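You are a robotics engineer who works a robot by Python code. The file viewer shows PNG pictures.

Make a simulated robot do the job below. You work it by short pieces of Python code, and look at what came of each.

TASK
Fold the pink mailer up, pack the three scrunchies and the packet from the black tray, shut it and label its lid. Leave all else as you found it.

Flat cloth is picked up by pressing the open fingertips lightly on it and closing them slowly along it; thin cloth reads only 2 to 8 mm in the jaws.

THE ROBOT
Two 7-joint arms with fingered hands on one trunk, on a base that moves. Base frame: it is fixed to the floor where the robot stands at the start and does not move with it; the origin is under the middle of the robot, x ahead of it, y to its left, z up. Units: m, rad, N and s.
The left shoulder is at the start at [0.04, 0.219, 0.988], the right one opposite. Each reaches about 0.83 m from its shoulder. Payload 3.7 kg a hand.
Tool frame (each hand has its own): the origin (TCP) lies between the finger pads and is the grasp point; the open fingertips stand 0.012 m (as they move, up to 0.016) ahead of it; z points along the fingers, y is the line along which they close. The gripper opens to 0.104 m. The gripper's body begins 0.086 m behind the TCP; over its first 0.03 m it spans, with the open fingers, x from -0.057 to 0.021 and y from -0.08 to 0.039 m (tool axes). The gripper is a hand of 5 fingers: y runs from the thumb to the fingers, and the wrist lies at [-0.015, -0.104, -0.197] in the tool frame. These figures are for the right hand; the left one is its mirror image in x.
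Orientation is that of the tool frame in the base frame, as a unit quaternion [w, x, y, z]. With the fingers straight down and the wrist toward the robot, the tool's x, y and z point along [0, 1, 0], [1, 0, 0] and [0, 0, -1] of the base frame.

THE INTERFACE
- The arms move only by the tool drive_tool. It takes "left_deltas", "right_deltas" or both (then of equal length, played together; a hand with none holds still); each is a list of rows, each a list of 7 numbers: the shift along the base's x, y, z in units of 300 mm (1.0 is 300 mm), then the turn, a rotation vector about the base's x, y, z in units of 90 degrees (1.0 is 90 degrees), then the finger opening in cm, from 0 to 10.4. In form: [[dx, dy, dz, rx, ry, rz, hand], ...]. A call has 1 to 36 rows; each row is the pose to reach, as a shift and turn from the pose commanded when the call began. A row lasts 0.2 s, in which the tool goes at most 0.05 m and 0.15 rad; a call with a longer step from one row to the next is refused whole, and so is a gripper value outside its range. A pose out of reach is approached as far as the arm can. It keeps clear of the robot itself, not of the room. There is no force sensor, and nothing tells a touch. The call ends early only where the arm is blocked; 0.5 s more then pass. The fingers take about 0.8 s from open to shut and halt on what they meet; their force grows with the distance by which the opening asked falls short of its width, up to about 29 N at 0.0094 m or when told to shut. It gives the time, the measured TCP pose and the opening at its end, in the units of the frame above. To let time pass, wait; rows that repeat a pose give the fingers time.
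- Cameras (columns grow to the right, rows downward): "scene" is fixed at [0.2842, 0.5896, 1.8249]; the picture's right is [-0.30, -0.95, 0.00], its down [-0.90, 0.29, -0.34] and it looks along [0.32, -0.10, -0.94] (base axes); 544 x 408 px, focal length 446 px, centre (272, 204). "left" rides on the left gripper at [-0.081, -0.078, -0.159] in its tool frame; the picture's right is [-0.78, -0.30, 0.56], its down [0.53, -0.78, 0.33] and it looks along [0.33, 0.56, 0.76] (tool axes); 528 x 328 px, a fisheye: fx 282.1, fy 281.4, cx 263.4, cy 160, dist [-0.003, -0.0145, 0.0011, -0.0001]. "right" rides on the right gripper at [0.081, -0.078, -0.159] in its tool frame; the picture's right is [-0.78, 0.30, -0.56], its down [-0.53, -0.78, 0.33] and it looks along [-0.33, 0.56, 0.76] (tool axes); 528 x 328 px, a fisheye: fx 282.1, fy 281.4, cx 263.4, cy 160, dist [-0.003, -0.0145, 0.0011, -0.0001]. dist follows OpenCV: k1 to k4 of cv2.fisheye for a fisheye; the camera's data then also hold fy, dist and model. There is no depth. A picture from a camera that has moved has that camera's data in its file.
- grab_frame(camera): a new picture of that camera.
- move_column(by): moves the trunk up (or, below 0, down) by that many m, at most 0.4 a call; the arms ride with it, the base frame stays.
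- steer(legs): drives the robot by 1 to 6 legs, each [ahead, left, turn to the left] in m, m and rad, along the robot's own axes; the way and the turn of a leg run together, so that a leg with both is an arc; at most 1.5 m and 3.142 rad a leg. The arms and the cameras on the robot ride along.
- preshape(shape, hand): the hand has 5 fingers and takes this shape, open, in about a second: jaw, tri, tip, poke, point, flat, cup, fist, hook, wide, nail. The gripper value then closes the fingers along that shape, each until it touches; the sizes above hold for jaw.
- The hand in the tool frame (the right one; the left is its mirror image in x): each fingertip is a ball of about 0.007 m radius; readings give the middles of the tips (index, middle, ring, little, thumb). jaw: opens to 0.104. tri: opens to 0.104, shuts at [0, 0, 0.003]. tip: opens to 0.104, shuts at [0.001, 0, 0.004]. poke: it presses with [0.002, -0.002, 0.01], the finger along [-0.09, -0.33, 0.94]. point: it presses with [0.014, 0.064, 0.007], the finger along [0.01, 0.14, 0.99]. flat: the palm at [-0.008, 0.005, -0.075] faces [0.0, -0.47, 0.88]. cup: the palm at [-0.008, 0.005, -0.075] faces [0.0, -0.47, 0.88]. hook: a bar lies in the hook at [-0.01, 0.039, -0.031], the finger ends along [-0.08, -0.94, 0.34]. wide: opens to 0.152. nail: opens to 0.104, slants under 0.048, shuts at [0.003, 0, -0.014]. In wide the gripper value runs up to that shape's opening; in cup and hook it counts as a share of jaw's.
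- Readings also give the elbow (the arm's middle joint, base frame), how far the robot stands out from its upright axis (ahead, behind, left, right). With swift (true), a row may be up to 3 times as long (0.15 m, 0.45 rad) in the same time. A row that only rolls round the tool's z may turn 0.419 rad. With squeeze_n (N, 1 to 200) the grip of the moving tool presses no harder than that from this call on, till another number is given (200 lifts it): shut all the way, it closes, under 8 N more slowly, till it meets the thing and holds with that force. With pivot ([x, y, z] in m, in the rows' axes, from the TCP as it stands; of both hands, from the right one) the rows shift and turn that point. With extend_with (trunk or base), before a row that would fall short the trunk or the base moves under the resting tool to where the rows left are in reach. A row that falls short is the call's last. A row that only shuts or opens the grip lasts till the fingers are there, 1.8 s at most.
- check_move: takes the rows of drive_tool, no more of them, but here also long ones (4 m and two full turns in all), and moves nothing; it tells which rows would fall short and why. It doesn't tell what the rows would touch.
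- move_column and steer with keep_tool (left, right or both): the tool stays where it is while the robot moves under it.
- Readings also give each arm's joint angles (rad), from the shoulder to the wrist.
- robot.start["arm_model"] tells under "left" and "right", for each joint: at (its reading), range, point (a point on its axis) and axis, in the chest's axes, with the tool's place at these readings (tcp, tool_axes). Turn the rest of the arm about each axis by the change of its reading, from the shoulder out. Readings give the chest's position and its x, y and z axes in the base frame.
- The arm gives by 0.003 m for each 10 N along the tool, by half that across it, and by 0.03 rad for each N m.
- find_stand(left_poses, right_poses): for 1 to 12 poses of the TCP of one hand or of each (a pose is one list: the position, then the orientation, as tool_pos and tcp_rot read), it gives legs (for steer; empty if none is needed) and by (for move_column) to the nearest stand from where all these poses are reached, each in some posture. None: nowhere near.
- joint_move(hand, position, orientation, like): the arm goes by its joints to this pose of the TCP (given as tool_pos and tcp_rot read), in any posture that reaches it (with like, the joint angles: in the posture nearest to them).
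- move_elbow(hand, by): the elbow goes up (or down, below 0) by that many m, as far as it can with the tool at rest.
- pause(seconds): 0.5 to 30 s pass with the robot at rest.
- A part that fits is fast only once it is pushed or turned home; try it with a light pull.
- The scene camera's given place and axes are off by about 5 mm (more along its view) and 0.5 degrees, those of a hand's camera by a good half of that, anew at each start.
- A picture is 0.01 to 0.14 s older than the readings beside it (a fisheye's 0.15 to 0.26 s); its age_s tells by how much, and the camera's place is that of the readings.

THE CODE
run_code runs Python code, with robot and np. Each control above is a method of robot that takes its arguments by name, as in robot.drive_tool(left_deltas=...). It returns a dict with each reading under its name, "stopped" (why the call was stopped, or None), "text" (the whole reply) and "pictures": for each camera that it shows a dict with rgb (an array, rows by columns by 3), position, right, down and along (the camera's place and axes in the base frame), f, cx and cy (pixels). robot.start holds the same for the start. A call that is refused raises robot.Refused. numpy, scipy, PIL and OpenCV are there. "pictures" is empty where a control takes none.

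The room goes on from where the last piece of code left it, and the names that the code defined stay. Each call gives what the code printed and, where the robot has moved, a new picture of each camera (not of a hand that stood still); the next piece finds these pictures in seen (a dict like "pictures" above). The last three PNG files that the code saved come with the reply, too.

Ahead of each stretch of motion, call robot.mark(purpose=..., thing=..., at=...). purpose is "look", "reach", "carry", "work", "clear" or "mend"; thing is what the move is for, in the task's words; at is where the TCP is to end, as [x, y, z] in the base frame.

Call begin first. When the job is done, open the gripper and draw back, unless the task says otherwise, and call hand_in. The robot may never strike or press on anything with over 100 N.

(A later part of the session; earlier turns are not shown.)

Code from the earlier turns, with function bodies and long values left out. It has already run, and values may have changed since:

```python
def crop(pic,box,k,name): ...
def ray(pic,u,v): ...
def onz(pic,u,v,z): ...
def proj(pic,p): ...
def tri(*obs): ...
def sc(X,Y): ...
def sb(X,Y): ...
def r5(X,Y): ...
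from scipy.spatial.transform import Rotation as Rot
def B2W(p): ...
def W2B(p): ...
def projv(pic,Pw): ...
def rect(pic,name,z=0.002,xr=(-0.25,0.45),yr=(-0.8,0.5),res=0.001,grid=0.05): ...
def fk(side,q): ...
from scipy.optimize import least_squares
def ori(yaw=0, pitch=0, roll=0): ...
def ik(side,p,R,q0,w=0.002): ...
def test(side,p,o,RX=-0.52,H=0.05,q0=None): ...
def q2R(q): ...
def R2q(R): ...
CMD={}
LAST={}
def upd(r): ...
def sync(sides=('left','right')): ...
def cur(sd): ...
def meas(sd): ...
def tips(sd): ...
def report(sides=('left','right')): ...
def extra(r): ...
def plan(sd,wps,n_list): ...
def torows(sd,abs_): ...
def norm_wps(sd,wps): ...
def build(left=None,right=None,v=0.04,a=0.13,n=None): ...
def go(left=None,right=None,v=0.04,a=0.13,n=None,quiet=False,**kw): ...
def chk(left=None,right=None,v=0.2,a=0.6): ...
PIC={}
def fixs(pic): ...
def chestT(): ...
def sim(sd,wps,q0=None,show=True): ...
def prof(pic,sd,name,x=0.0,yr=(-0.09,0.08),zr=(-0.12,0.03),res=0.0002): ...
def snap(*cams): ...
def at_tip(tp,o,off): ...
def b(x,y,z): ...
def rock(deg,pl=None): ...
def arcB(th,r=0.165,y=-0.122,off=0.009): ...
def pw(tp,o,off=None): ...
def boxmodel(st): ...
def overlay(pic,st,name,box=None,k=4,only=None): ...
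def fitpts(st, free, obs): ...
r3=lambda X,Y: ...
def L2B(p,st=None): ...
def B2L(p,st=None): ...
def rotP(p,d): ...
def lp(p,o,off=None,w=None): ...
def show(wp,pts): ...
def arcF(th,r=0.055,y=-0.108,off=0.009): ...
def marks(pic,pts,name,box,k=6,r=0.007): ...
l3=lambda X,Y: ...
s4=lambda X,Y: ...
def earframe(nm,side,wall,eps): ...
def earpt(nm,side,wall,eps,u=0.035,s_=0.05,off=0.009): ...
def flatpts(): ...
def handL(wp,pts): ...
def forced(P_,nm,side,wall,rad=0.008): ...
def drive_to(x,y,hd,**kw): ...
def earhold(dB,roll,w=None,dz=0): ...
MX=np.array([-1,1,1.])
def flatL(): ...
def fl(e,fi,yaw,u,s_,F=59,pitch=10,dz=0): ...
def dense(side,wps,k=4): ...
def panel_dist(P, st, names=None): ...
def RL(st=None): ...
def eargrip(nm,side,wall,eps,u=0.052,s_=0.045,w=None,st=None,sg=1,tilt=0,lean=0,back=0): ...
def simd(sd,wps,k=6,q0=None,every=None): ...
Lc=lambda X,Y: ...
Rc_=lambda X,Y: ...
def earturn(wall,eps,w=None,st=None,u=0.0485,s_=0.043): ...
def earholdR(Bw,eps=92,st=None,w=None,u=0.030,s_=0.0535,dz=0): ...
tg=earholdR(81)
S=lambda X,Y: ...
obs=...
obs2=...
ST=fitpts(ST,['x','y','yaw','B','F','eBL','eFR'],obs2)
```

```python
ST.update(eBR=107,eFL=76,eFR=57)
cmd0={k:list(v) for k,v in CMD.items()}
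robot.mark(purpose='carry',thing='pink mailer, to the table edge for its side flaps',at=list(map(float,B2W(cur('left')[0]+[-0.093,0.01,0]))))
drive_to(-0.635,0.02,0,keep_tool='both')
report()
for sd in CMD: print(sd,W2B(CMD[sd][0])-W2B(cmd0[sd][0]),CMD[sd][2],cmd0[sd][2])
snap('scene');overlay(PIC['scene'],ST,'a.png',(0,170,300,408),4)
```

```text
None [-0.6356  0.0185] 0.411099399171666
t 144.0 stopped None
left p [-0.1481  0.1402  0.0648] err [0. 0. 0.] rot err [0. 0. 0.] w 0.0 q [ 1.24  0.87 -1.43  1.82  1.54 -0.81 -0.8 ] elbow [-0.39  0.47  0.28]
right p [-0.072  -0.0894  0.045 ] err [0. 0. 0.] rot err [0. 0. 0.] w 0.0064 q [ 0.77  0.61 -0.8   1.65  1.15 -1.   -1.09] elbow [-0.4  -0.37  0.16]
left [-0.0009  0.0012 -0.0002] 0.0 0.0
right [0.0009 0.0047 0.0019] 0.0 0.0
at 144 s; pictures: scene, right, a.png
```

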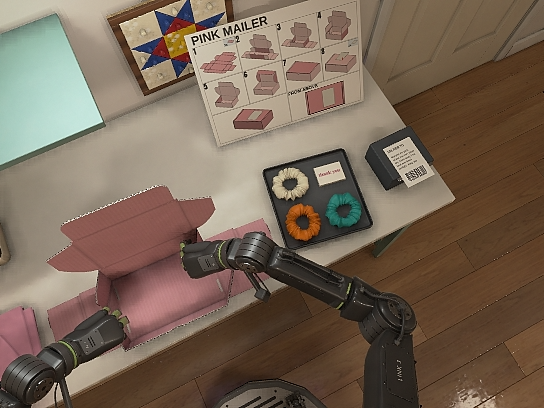

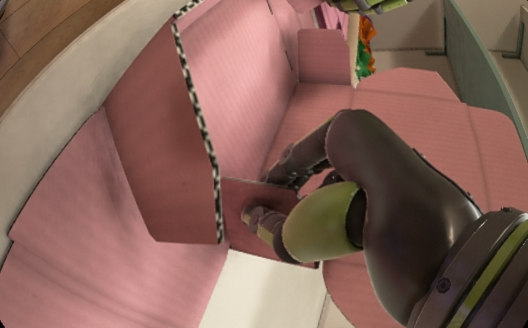

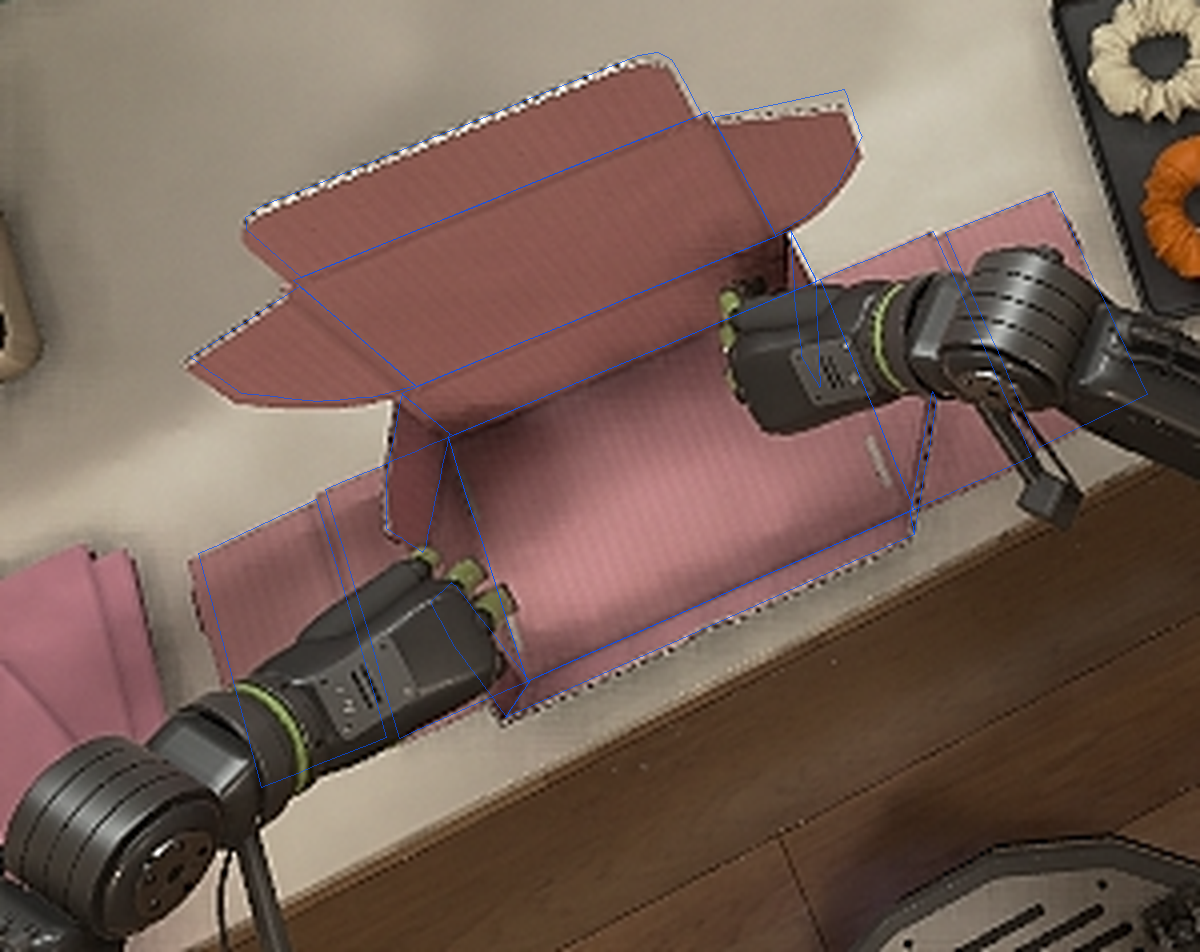

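```python
ST.update(x=-0.101,y=0.015,yaw=-2.5,B=81.5)
def carrybox(sd,st0,st1,dz=0,w=None):
    p,R,_=cur(sd);Rr=RL(st1)@RL(st0).T
    return (L2B(B2L(p,st0),st1)+[0,0,dz],Rr@R,w)
mid=dict(ST,x=-0.125,y=0.021,yaw=-1.0);end=dict(ST,x=-0.193,y=0.021,yaw=0)
Lp=[carrybox('left',ST,s) for s in (mid,end)];Rp=[carrybox('right',ST,s,-0.0008) for s in (mid,end)]
simd('left',Lp);simd('right',Rp)
r=go(left=Lp,right=Rp,v=0.02)
ST=end
snap('scene','left','right')
overlay(PIC['scene'],ST,'a.png',(20,190,320,408),4);overlay(PIC['left'],ST,'b.png',None,2)
```

```text
left [-0.175  0.145  0.065] [ 1.23  0.94 -1.44  1.94  1.46 -0.79 -0.68] e 0.0 elb [-0.41  0.48  0.28] wr [-0.23  0.25  0.26]
left [-0.246  0.144  0.065] [ 1.18  1.07 -1.46  2.22  1.25 -0.77 -0.44] e 0.0 elb [-0.44  0.51  0.28] wr [-0.3   0.25  0.26]
right [-0.093 -0.083  0.044] [ 0.74  0.63 -0.81  1.73  1.13 -1.   -1.05] e 0.0 elb [-0.4  -0.38  0.16] wr [-0.18 -0.19  0.22]
right [-0.159 -0.082  0.044] [ 0.62  0.74 -0.8   2.    1.04 -1.   -0.91] e 0.0 elb [-0.44 -0.41  0.15] wr [-0.25 -0.19  0.22]
>> left joints allow a turn about the tool's z of: [4.014, -2.618]
>> right joints allow a turn about the tool's z of: [1.745, -3.84]
t 145.7 stopped None
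left p [-0.2461  0.145   0.0636] err [-0.0005  0.001  -0.0012] rot err [-0.3 -0.   0.1] w 0.0 q [ 1.17  1.06 -1.44  2.22  1.24 -0.78 -0.44] elbow [-0.44  0.51  0.28]
right p [-0.1603 -0.0841  0.0457] err [-0.0009 -0.0021  0.0015] rot err [-0.1  0.1 -0. ] w 0.0053 q [ 0.62  0.75 -0.79  1.99  1.06 -1.   -0.92] elbow [-0.44 -0.41  0.16]
at 146 s; pictures: scene, right, left, a.png, b.png
```

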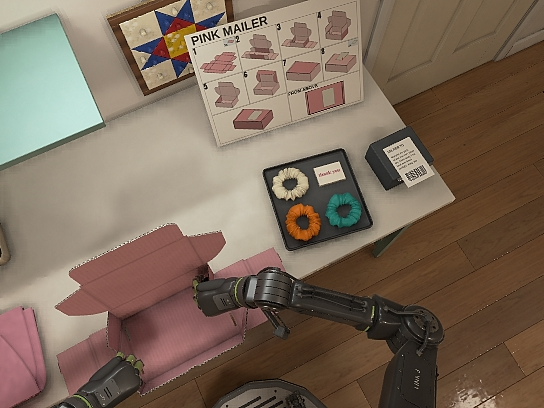

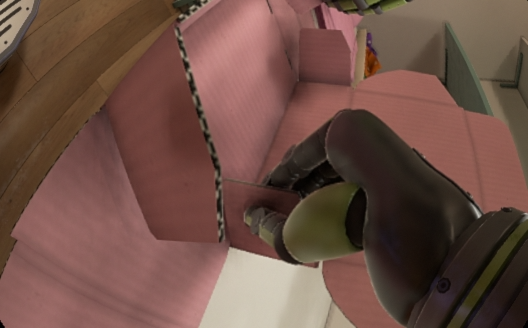

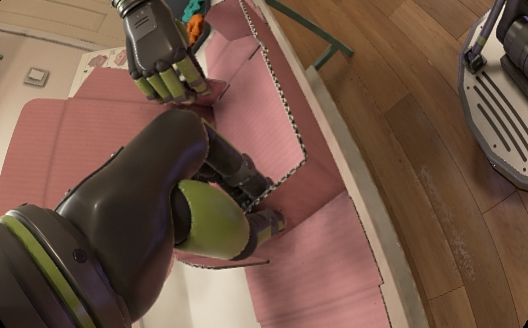

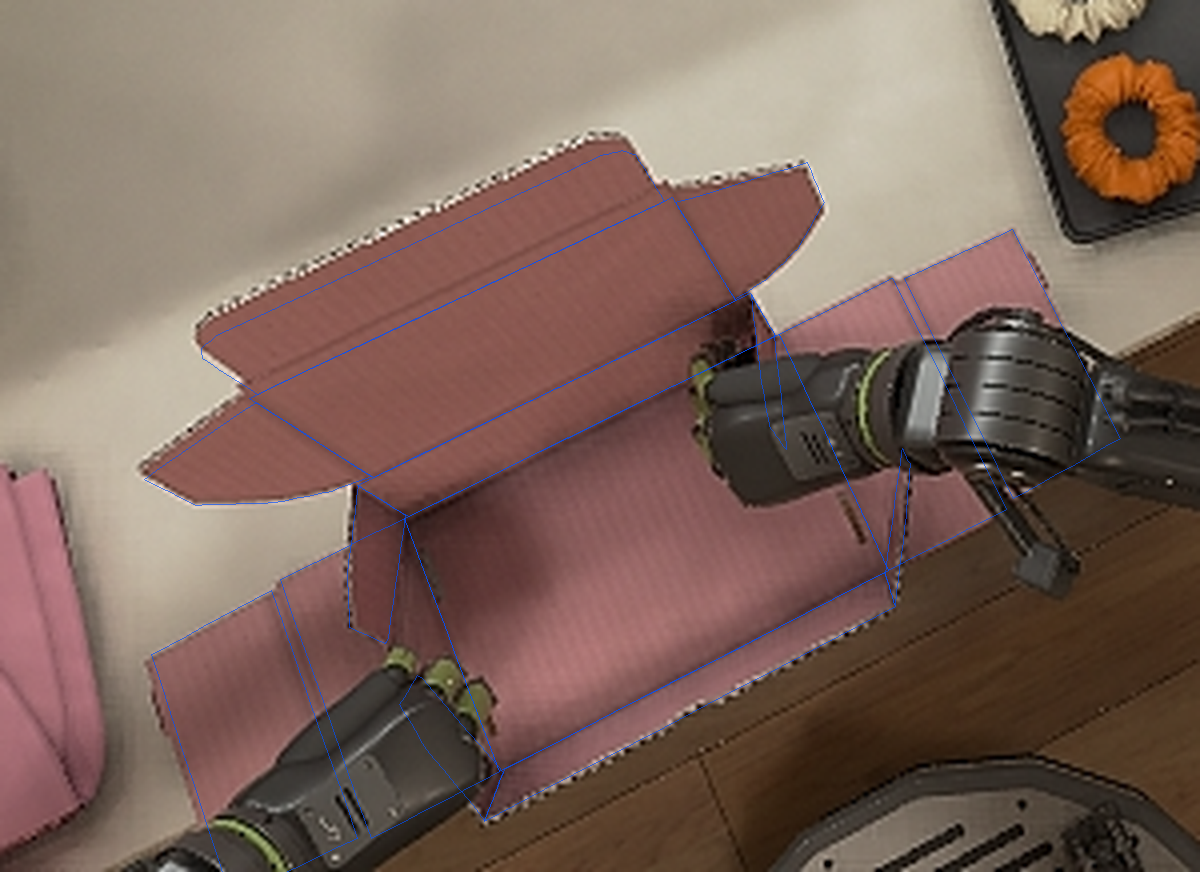

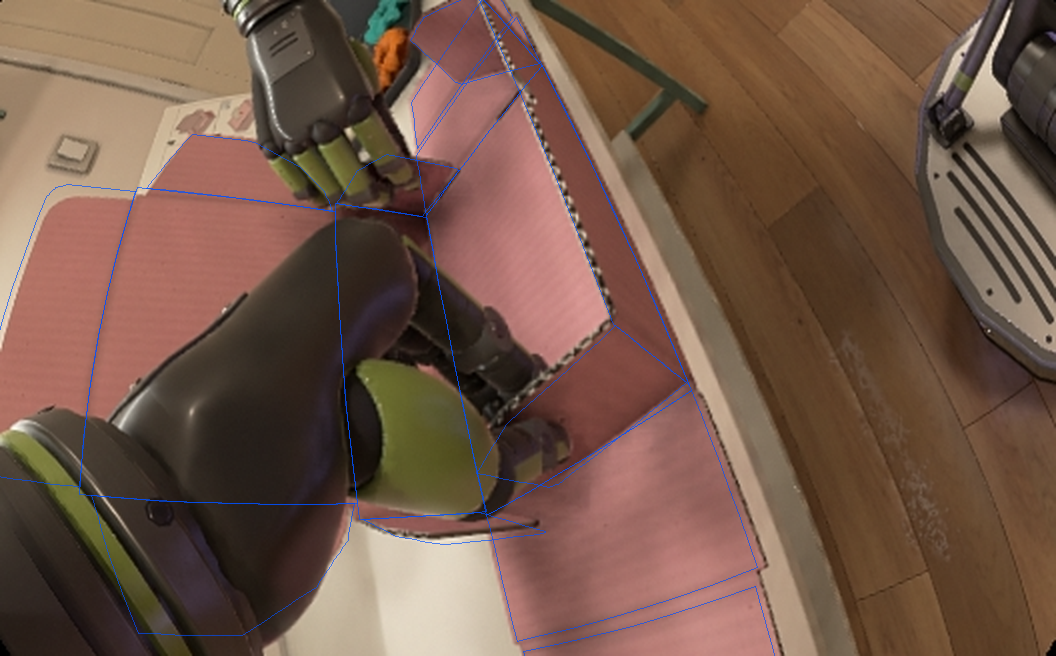

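```python
def jawtips(w,sd='left'):
    w=w/100;t=np.array([[.006,.007+w/2,.0035],[-.011,.007+w/2,.004],[-.0275,.008+w/2,0],[-.0425,.010+w*.45,-.012-w*.067],[0,-.008-w/2,.0025]])
    return t*(MX if sd=='left' else 1)
def jawpts(w,sd='left'):
    t=jawtips(w,'right');ww=w/10.4
    mcp=np.array([[.008,.03,-.083],[-.01,.032,-.083],[-.028,.028,-.083],[-.045,.02,-.085]])
    P=[];Rd=[]
    for i in range(4):
        pip=np.array([(t[i,0]+mcp[i,0])/2,.044+.02*ww-(.008 if i==3 else 0),-.040-.003*ww-(.008 if i==3 else 0)])
        P+=list(np.linspace(t[i],pip,5))+[(pip+mcp[i])/2,mcp[i]];Rd+=[.007,.008,.008,.009,.009,.01,.011]
    ip=np.array([0.004,-.025-.033*ww,-.03]);cm=np.array([.008,-.04-.008*ww,-.075])
    P+=[t[4],(t[4]+ip)/2,ip,(ip+cm)/2,cm];Rd+=[.007,.009,.01,.014,.018]
    P+=[[-.04,-.01,-.10],[-.03,-.045,-.125],[-.005,-.05,-.125],[-.015,-.075,-.16],[-.015,-.104,-.197],[.081,-.078,-.159]];Rd+=[.018,.025,.028,.035,.05,.022]
    return np.array(P)*(MX if sd=='left' else 1),np.array(Rd)
def midtip(x,u,z,yaw,pitch,w,sd='left',fi=1,st=None,roll=0):
    sy=1 if sd=='left' else -1;R=ori(yaw*sy,pitch,roll*sy)
    return (L2B(np.array([x,sy*(.1195-u),z])-R@jawtips(w,sd)[fi],st),RL(st)@R,w)
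def tableclear(wp,w,sd):
    P,Rd=jawpts(w,sd);Q=wp[0]+P@np.array(wp[1]).T
    dx=np.maximum(-0.220-Q[:,0],0);dz=np.maximum(Q[:,2],0);d=np.hypot(dx,dz)-Rd;i=np.argmin(d)
    # cloth / tray
    lo,hi=(np.array([-.195,.315,0]),np.array([.03,.7,.03])) if sd=='left' else (np.array([-.19,-.55,0]),np.array([.08,-.275,.04]))
    d2=np.linalg.norm(Q-np.clip(Q,lo,hi),axis=1)-Rd;j=np.argmin(d2)
    return round(d[i],3),int(i),round(d2[j],3),int(j)
end2=dict(ST,x=-0.212)
Apath=[midtip(-0.075,-0.175,0.04,-72,42,6,st=end2),midtip(-0.062,-0.187,-0.014,-68,55,6,st=end2),midtip(-0.046,-0.138,-0.012,-68,55,6,st=end2),midtip(-0.044,-0.110,0.016,-68,55,6,st=end2),
midtip(-0.040,-0.086,0.045,-70,55,5,st=end2),midtip(-0.025,-0.058,0.073,-76,55,4.5,st=end2),midtip(0.0,-0.029,0.094,-85,55,4.0,st=end2),midtip(0.019,-0.004,0.104,-90,57,4.0,st=end2)]
for w in Apath: print(tableclear(w,w[2],'left'),B2L(w[0]+jawtips(w[2])@w[1].T,end2).round(3).tolist())
simd('left',Apath)
```

```text
(np.float64(0.061), 14, np.float64(0.064), 21) [[-0.091, 0.29, 0.04], [-0.075, 0.294, 0.04], [-0.06, 0.301, 0.044], [-0.049, 0.317, 0.055], [-0.103, 0.345, -0.009]]
(np.float64(0.024), 21, np.float64(0.049), 21) [[-0.078, 0.301, -0.014], [-0.062, 0.306, -0.014], [-0.048, 0.315, -0.011], [-0.039, 0.334, -0.003], [-0.089, 0.343, -0.075]]
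(np.float64(0.008), 21, np.float64(0.034), 22) [[-0.062, 0.252, -0.012], [-0.046, 0.258, -0.012], [-0.032, 0.266, -0.009], [-0.023, 0.285, -0.001], [-0.073, 0.294, -0.073]]
(np.float64(0.022), 14, np.float64(0.043), 24) [[-0.06, 0.224, 0.016], [-0.044, 0.23, 0.016], [-0.03, 0.238, 0.019], [-0.021, 0.257, 0.027], [-0.071, 0.266, -0.045]]
(np.float64(0.044), 14, np.float64(0.06), 33) [[-0.056, 0.2, 0.045], [-0.04, 0.206, 0.045], [-0.025, 0.214, 0.048], [-0.016, 0.231, 0.057], [-0.064, 0.238, -0.007]]
(np.float64(0.037), 28, np.float64(0.057), 34) [[-0.042, 0.174, 0.073], [-0.025, 0.178, 0.073], [-0.01, 0.184, 0.076], [0.002, 0.2, 0.085], [-0.044, 0.209, 0.025]]
(np.float64(0.043), 28, np.float64(0.03), 37) [[-0.017, 0.147, 0.094], [0.0, 0.148, 0.094], [0.016, 0.153, 0.097], [0.03, 0.166, 0.106], [-0.014, 0.18, 0.05]]
(np.float64(0.052), 28, np.float64(0.024), 37) [[0.002, 0.124, 0.104], [0.019, 0.123, 0.104], [0.036, 0.126, 0.107], [0.051, 0.139, 0.115], [0.008, 0.155, 0.059]]
left [-0.307  0.341  0.018] [-0.3   1.26 -0.2   1.55  2.81 -1.17 -2.04] e 0.0 elb [-0.61  0.54  0.24] wr [-0.36  0.54  0.09]
left [-0.293  0.346 -0.042] [-0.07  0.94 -0.32  1.13  2.77 -1.45 -2.15] e 0.0 elb [-0.59  0.49  0.15] wr [-0.36  0.56 -0.01]
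left [-0.277  0.297 -0.04 ] [-0.07  0.9  -0.35  1.27  2.75 -1.3  -2.13] e 0.0 elb [-0.59  0.48  0.14] wr [-0.35  0.51 -0.01]
left [-0.275  0.269 -0.012] [-0.12  0.94 -0.32  1.46  2.76 -1.16 -2.08] e 0.0 elb [-0.6   0.49  0.15] wr [-0.34  0.48  0.02]
left [-0.27   0.243  0.021] [-0.1   0.98 -0.33  1.6   2.75 -1.07 -2.01] e 0.0 elb [-0.6   0.5   0.16] wr [-0.33  0.46  0.05]
left [-0.253  0.215  0.051] [ 0.07  0.97 -0.42  1.62  2.69 -1.08 -1.87] e 0.0 elb [-0.57  0.49  0.16] wr [-0.29  0.43  0.08]
left [-0.225  0.187  0.074] [ 0.35  0.88 -0.55  1.5   2.59 -1.21 -1.73] e 0.0 elb [-0.51  0.47  0.15] wr [-0.23  0.41  0.1 ]
left [-0.204  0.163  0.084] [ 0.49  0.77 -0.62  1.38  2.56 -1.31 -1.69] e 0.0 elb [-0.47  0.45  0.14] wr [-0.19  0.38  0.1 ]
at 146 s; pictures: none, as the robot has not moved
```

```python
def Apaths(p0,sd='left',st=None):
    st=end2 if st is None else st
    m=lambda *a:midtip(*a,sd=sd,st=st)
    return [m(-0.075,-0.175,0.04,-72,p0-12,6),m(-0.062,-0.187,-0.014,-68,p0,6),m(-0.046,-0.138,-0.012,-68,p0,6),m(-0.044,-0.110,0.016,-68,p0,6),
    m(-0.040,-0.086,0.045,-70,p0,5),m(-0.025,-0.058,0.073,-76,p0,4.5),m(0.0,-0.029,0.094,-85,p0+1,4.0),m(0.019,-0.004,0.104,-90,p0+3,4.0)]
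for p0 in (55,48):
    A_=Apaths(p0);up=(cur('left')[0]+[-0.02,0.03,0.05],None,4)
    chk(left=[up]+A_,v=0.05,a=0.15)
simd('left',[up]+A_)
```

```text
every row is in reach
left fingertips at the last pose, as now bent (base frame): [[0.39, 0.902, 0.844], [0.406, 0.906, 0.843], [0.422, 0.913, 0.844], [0.436, 0.925, 0.85], [0.395, 0.911, 0.835]]
every row is in reach
left fingertips at the last pose, as now bent (base frame): [[0.39, 0.904, 0.845], [0.405, 0.908, 0.845], [0.421, 0.915, 0.846], [0.436, 0.927, 0.854], [0.394, 0.914, 0.837]]
left [-0.266  0.174  0.115] [ 1.26  1.22 -1.38  2.32  1.44 -0.84 -0.52] e 0.0 elb [-0.48  0.53  0.31] wr [-0.32  0.28  0.31]
left [-0.307  0.343  0.021] [-0.36  1.36 -0.18  1.63  2.81 -1.07 -2.02] e 0.0 elb [-0.61  0.54  0.27] wr [-0.36  0.54  0.12]
left [-0.295  0.349 -0.039] [-0.13  1.03 -0.31  1.27  2.75 -1.31 -2.12] e 0.0 elb [-0.6   0.5   0.18] wr [-0.36  0.56  0.02]
left [-0.279  0.3   -0.037] [-0.11  1.   -0.35  1.4   2.71 -1.16 -2.07] e 0.0 elb [-0.6   0.5   0.17] wr [-0.35  0.51  0.02]
left [-0.277  0.272 -0.009] [-0.15  1.04 -0.33  1.57  2.72 -1.04 -2.02] e 0.0 elb [-0.6   0.51  0.18] wr [-0.34  0.48  0.05]
left [-0.271  0.246  0.024] [-0.11  1.08 -0.35  1.69  2.71 -0.96 -1.94] e 0.0 elb [-0.6   0.51  0.19] wr [-0.33  0.45  0.08]
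left [-0.253  0.218  0.054] [ 0.1   1.06 -0.45  1.7   2.62 -0.99 -1.78] e 0.0 elb [-0.56  0.51  0.18] wr [-0.29  0.43  0.11]
left [-0.225  0.189  0.076] [ 0.38  0.93 -0.58  1.57  2.52 -1.15 -1.65] e 0.0 elb [-0.51  0.48  0.17] wr [-0.23  0.41  0.13]
left [-0.204  0.165  0.086] [ 0.52  0.81 -0.64  1.44  2.49 -1.26 -1.62] e 0.0 elb [-0.47  0.46  0.16] wr [-0.19  0.38  0.13]
at 146 s; pictures: scene
```

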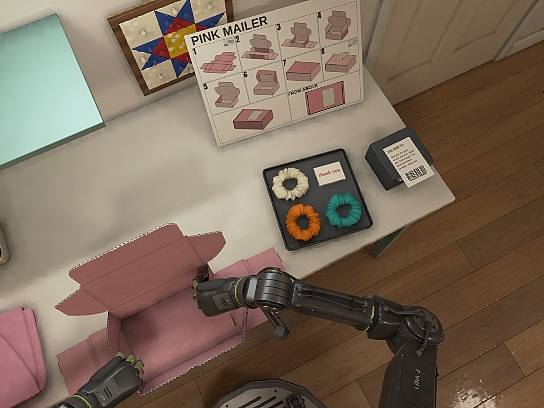

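```python
r=go(left=[carrybox('left',ST,end2)],right=[carrybox('right',ST,end2)],v=0.01,quiet=True)
ST=end2
AL=Apaths(50)
p,R,_=cur('left')
robot.mark(purpose='reach',thing='left side flap of the pink mailer',at=list(map(float,B2W(AL[1][0]))))
r=go(left=[(None,None,3.5),(p-R[:,2]*0.04+[0,0.012,0],None,4.5),(p+[-0.025,0.09,0.03],ori(-82,18,10),6),AL[0],AL[1]],v=[0.02,0.025,0.04,0.04,0.03])
ST['eFL']=65
snap('scene','left','right')
overlay(PIC['scene'],ST,'a.png',(20,190,320,408),4);overlay(PIC['left'],ST,'b.png',None,2);overlay(PIC['right'],ST,'c.png',None,2)
print(B2L(tips('left')).round(3))
```

```text
>> left joints allow a turn about the tool's z of: [4.189, -0.873]
>> right joints allow a turn about the tool's z of: [1.745, -3.84]
>> left joints allow a turn about the tool's z of: [1.396, -4.014]
t 152.4 stopped None
left p [-0.2957  0.3497 -0.0413] err [-0.0015  0.0014 -0.0015] rot err [-0.3 -0.2 -0.2] w 0.0602 q [-0.14  0.68  0.21  1.23  2.25 -1.57 -1.85] elbow [-0.62  0.44  0.1 ]
[[-0.08   0.302 -0.015]
 [-0.063  0.307 -0.015]
 [-0.049  0.317 -0.012]
 [-0.039  0.33  -0.003]
 [-0.091  0.35  -0.072]]
at 152 s; pictures: scene, right, left, a.png, b.png, c.png
```

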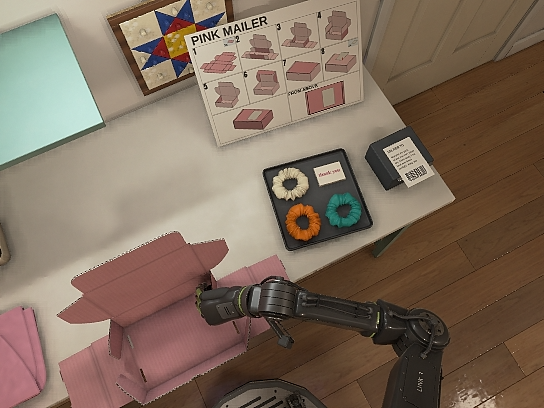

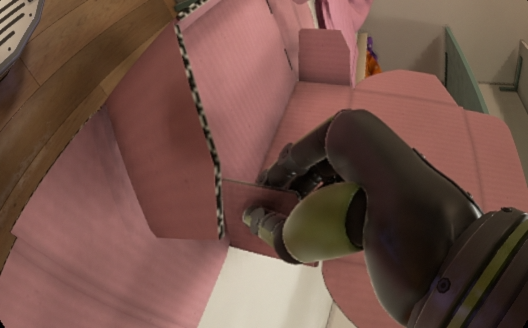

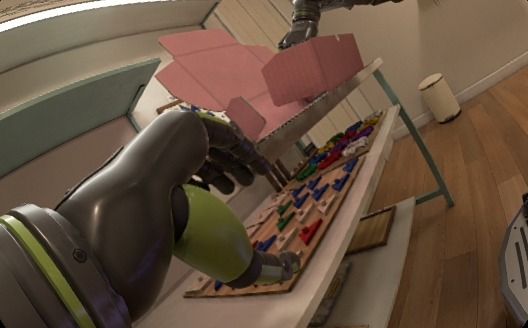

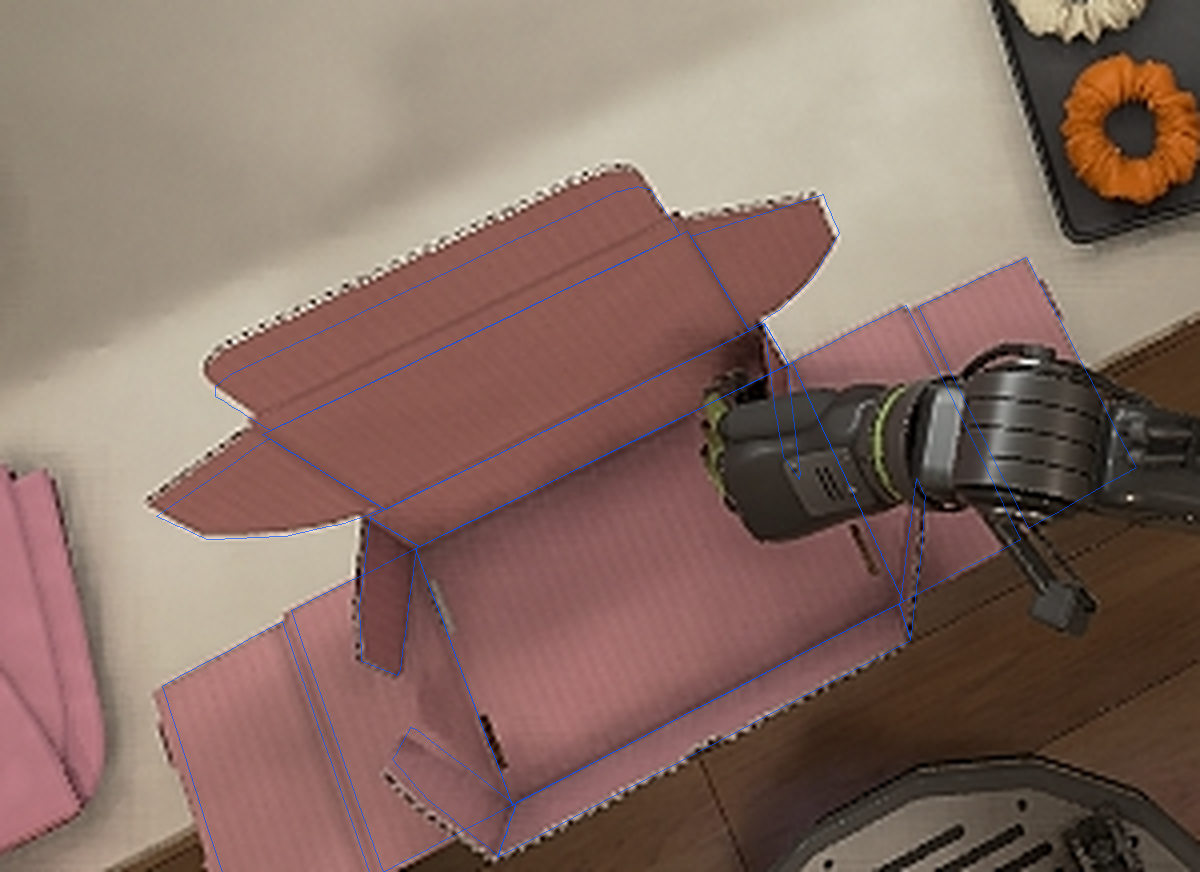

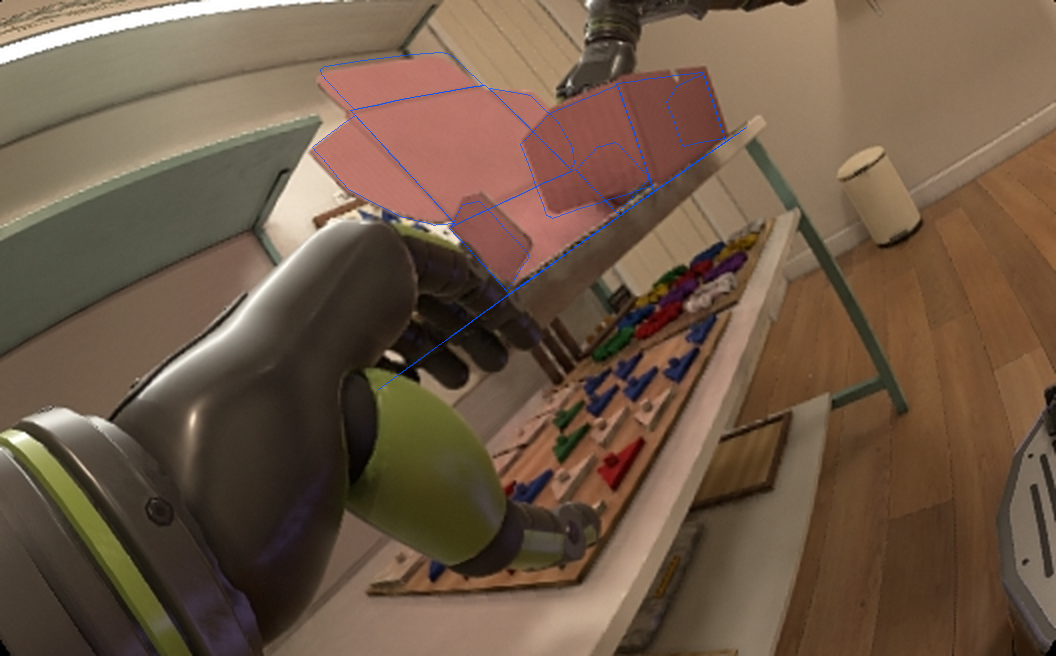

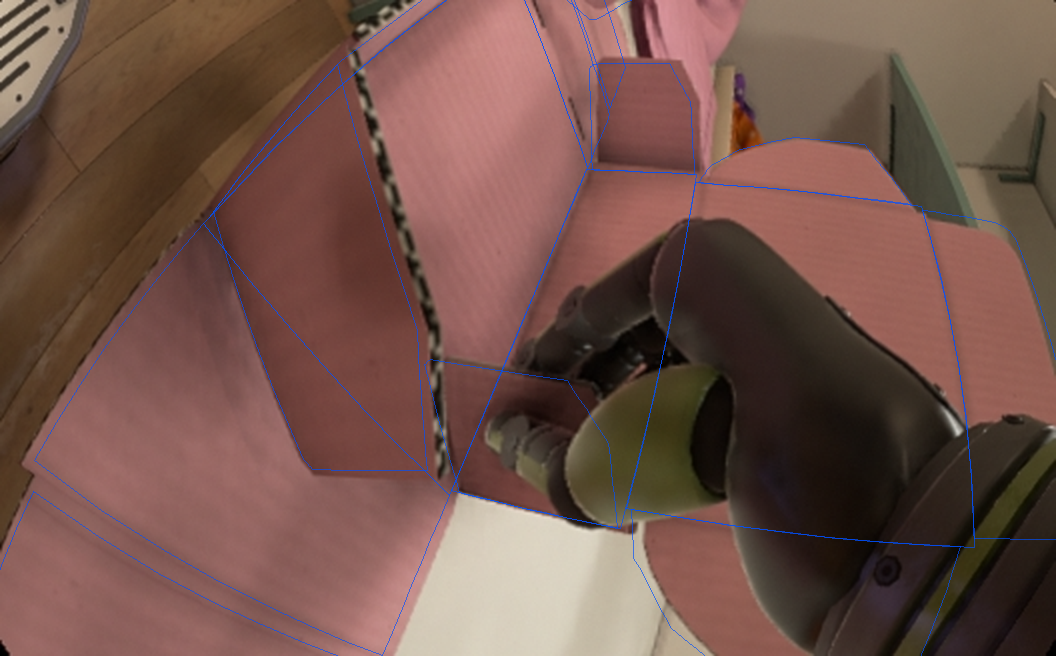

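```python
ST['eFL']=60
robot.mark(purpose='work',thing='left side flap of the pink mailer',at=list(map(float,B2W(AL[-1][0]))))
r=go(left=AL[2:5],v=0.018,n=[3,2,2])
snap('scene','left','right')
ST.update(oL=25,iL=25)
overlay(PIC['scene'],ST,'a.png',(20,190,320,408),4);overlay(PIC['left'],ST,'b.png',None,2)
print(B2L(tips('left')).round(3))
```

```text
>> left joints allow a turn about the tool's z of: [2.094, -1.047]
t 154.8 stopped None
left p [-0.27    0.2464  0.0225] err [ 0.0004  0.0015 -0.0006] rot err [ 0.2 -0.1  0.3] w 0.0435 q [-0.17  0.64  0.12  1.66  2.17 -1.27 -1.58] elbow [-0.62  0.43  0.09]
[[-0.056  0.203  0.043]
 [-0.04   0.207  0.043]
 [-0.024  0.215  0.048]
 [-0.014  0.228  0.057]
 [-0.064  0.241  0.   ]]
at 155 s; pictures: scene, right, left, a.png, b.png
```

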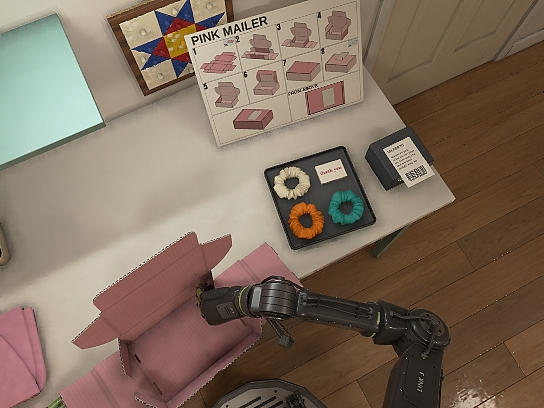

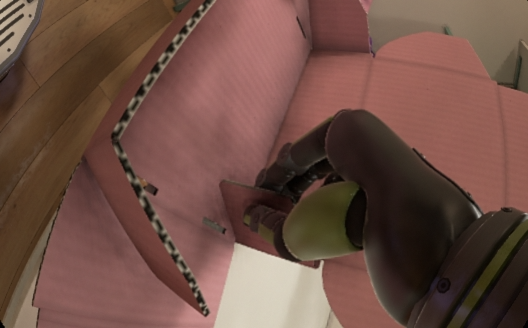

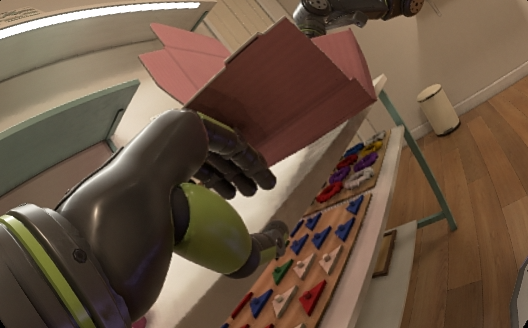

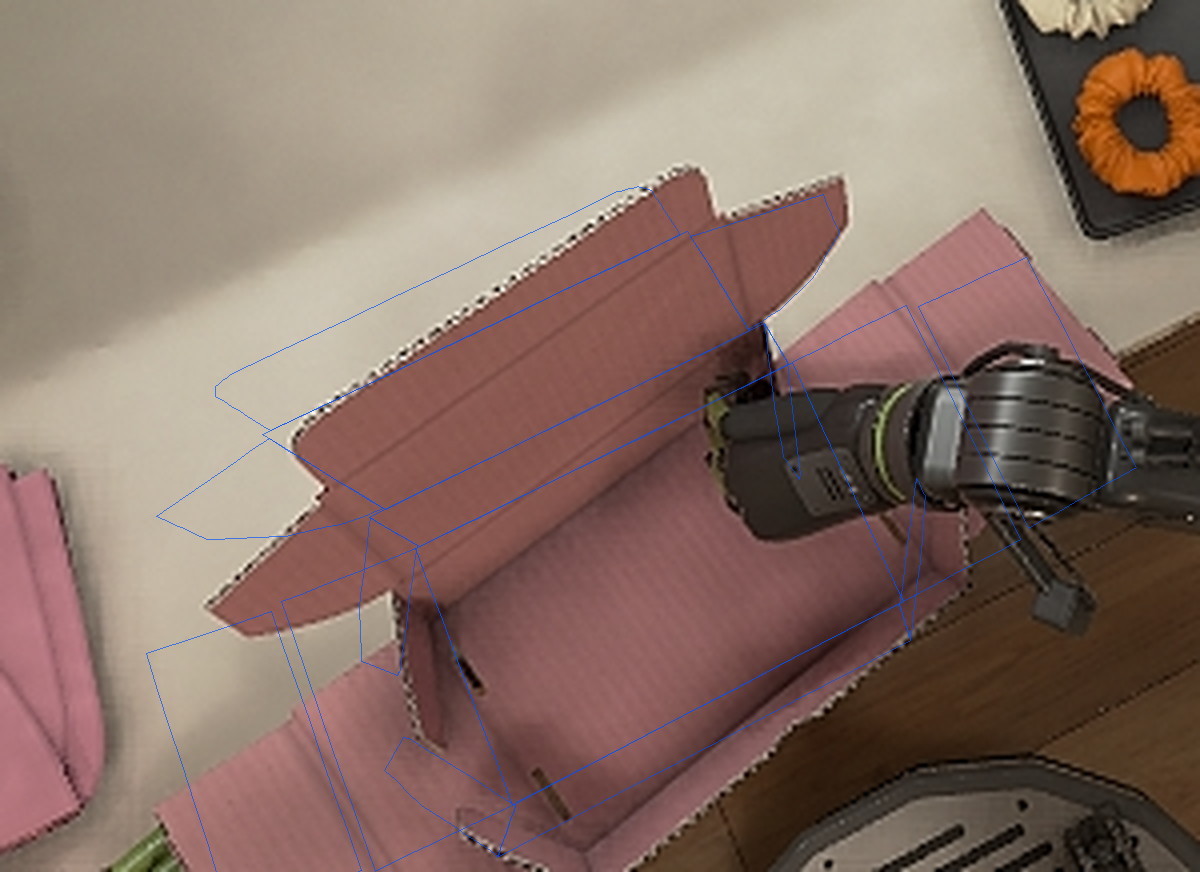

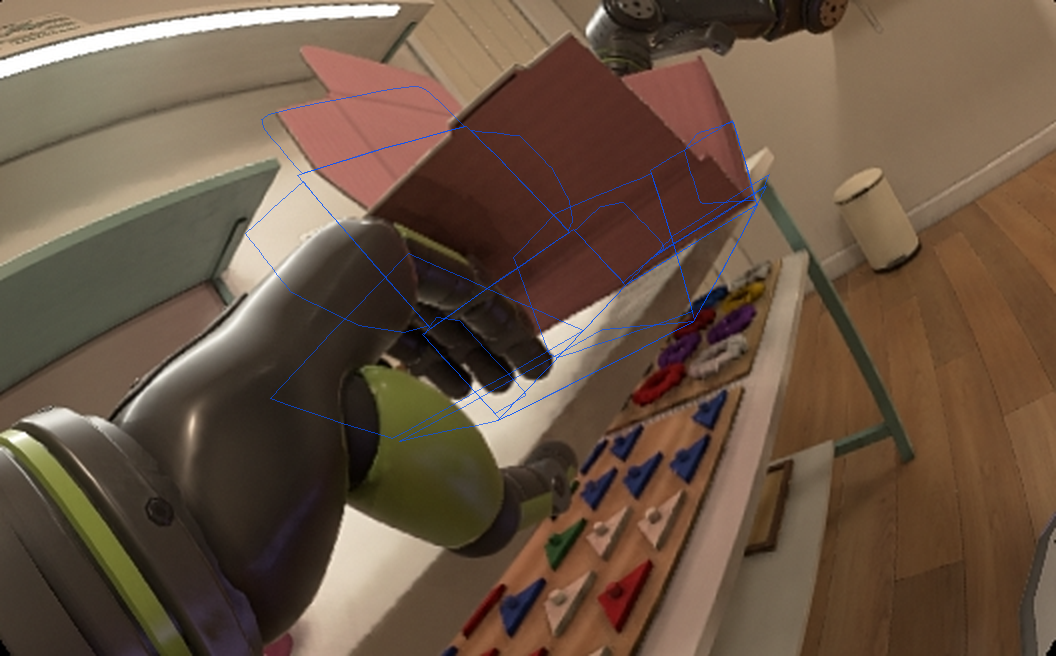

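```python
_bm=boxmodel
def boxmodel(st):
    s=dict(st,x=0,y=0,z=0,yaw=0);M=_bm(s)
    Rm=Rot.from_euler('xyz',[st.get('rx',0),st.get('ry',0),st.get('yaw',0)],degrees=True).as_matrix();c=np.array([st['x'],st['y'],st.get('z',0)])
    return {k:v@Rm.T+c for k,v in M.items()}
def fitpts(st,free,obs):
    x0=np.array([st.get(k,0.0) for k in free],float);sc=np.array([0.001 if k in ('x','y','z') else 1. for k in free])
    def f(x):
        s2=dict(st);s2.update(dict(zip(free,x0+(x-100)*sc)));M=boxmodel(s2)
        return np.concatenate([proj(p,B2W(M[n][i]))-[u,v] for p,u,v,n,i in obs]+[1e-2*(x-100)])
    r=least_squares(f,np.full(len(free),100.),loss='soft_l1',f_scale=2)
    s2=dict(st);s2.update({k:round(float(v),4) for k,v in zip(free,x0+(r.x-100)*sc)});print({k:s2[k] for k in free},'res',r.fun[:2*len(obs)].round(1));return s2
S=lambda X,Y:(PIC['scene'],20+X/4,190+Y/4)
crop(PIC['right'],(0,0,528,328),2,'c.png')
obs=[(*S(157,807),'iL',2),(*S(982,209),'iR',2),(*S(393,592),'B',2),(*S(765,322),'B',3),(*S(205,606),'dL',4),(*S(842,177),'dR',4),(*S(969,582),'F',3),(*S(440,610),'base',2),(*S(290,712),'oL',2),(*S(873,281),'oR',2),
(*Lc(570,32),'iL',3),(*Lc(756,199),'base',0),(*Lc(702,56),'F',3),(*Lc(275,112),'dL',4),(*Lc(712,156),'oL',3),
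(PIC['right'],311,53,'base',2),(PIC['right'],234,243,'base',1),(PIC['right'],115,137,'F',3)]
S1=fitpts(dict(ST,yaw=12,rx=10,z=0.02,oL=15,iL=5),['x','y','z','yaw','rx','ry','B','F','oL','iL','oR'],obs)
overlay(PIC['scene'],S1,'a.png',(20,190,320,408),4);overlay(PIC['left'],S1,'b.png',None,2);overlay(PIC['right'],S1,'c.png',None,2)
report()
```

```text
{'x': -0.2331, 'y': 0.0071, 'z': 0.02, 'yaw': 12.5566, 'rx': 8.1768, 'ry': -0.1356, 'B': 83.3343, 'F': 70.8825, 'oL': 10.8222, 'iL': 21.8819, 'oR': 12.059} res [ 1.5 -0.4  1.  -0.7  0.6 -0.9  0.1 -1.   0.9  0.4 -1.2 -3.4  1.3  1.3 -3.1  3.5  2.3  0.   1.4  0.1  0.4  0.  -1.3 -0.4 14.2 31.6  0.4 -0.9 -2.2
  0.6 -0.1 -3.3 -0.6  0.1  0.7 -0.3]
t 154.8 stopped None
left p [-0.27    0.2464  0.0225] err [ 0.0004  0.0015 -0.0006] rot err [ 0.2 -0.1  0.3] w 0.0435 q [-0.17  0.64  0.12  1.66  2.17 -1.27 -1.58] elbow [-0.62  0.43  0.09]
right p [-0.1782 -0.0829  0.0453] err [ 0.0003 -0.0009  0.0011] rot err [ 0.   0.  -0.2] w 0.0019 q [ 0.59  0.78 -0.79  2.06  1.03 -0.99 -0.87] elbow [-0.45 -0.41  0.16]
at 155 s; pictures: a.png, b.png, c.png
```

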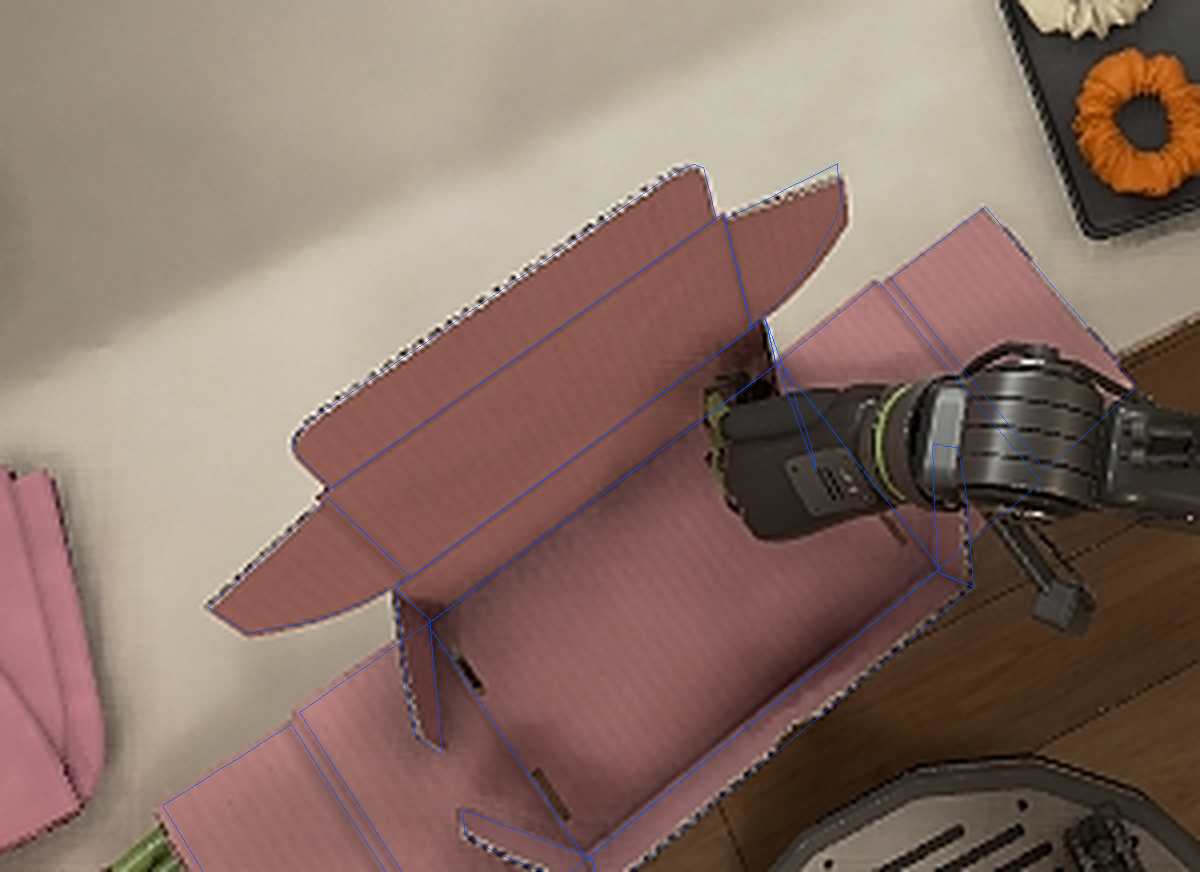

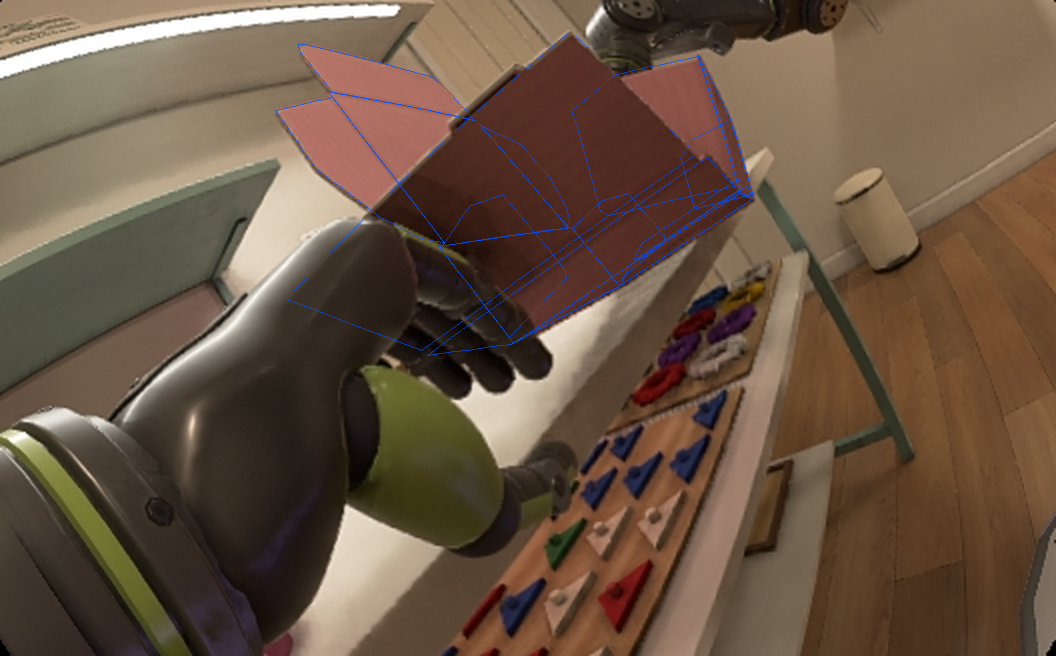

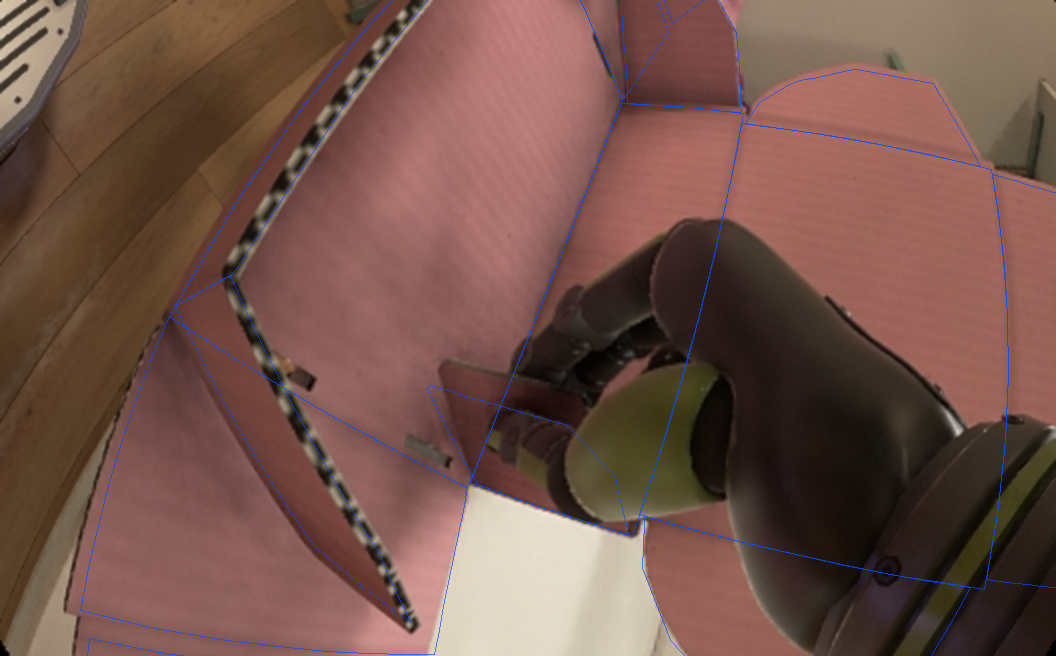

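```python
S1=fitpts(S1,['eBR'],[(*Rc_(443,366),'eBR',3)])
def toL(P,st):
    Rm=Rot.from_euler('xyz',[st.get('rx',0),st.get('ry',0),st.get('yaw',0)],degrees=True).as_matrix()
    return (np.array(P)-[st['x'],st['y'],st.get('z',0)])@Rm
def inear(sd,st,nm,side):
    h,r,d,m=earframe(nm,side,st[nm],st['e'+nm+side]);q=toL(tips(sd),st)-h
    return np.c_[q@r,q@d,q@m].round(4)
print(toL(tips('right'),S1).round(3));print(inear('right',S1,'B','R'));print(LAST['right_fingertips'])
crop(PIC['right'],(190,140,370,290),6,'a.png')
crop(PIC['scene'],(250,130,400,270),6,'b.png')
```

```text
{'eBR': 127.9827} res [79.   2.4]
[[ 0.032 -0.087  0.031]
 [ 0.044 -0.092  0.043]
 [ 0.057 -0.096  0.054]
 [ 0.064 -0.088  0.073]
 [ 0.03  -0.1    0.035]]
[[ 0.0246  0.0559 -0.006 ]
 [ 0.038   0.0452 -0.0031]
 [ 0.0503  0.0337  0.0009]
 [ 0.0697  0.0342  0.0099]
 [ 0.0284  0.0499 -0.0174]]
[[0.0069, 0.0084, 0.0039], [-0.0098, 0.0046, 0.001], [-0.0268, 0.0016, -0.0002], [-0.0427, 0.0075, -0.0133], [0.0053, -0.0049, 0.0023]]
at 155 s; pictures: a.png, b.png
```

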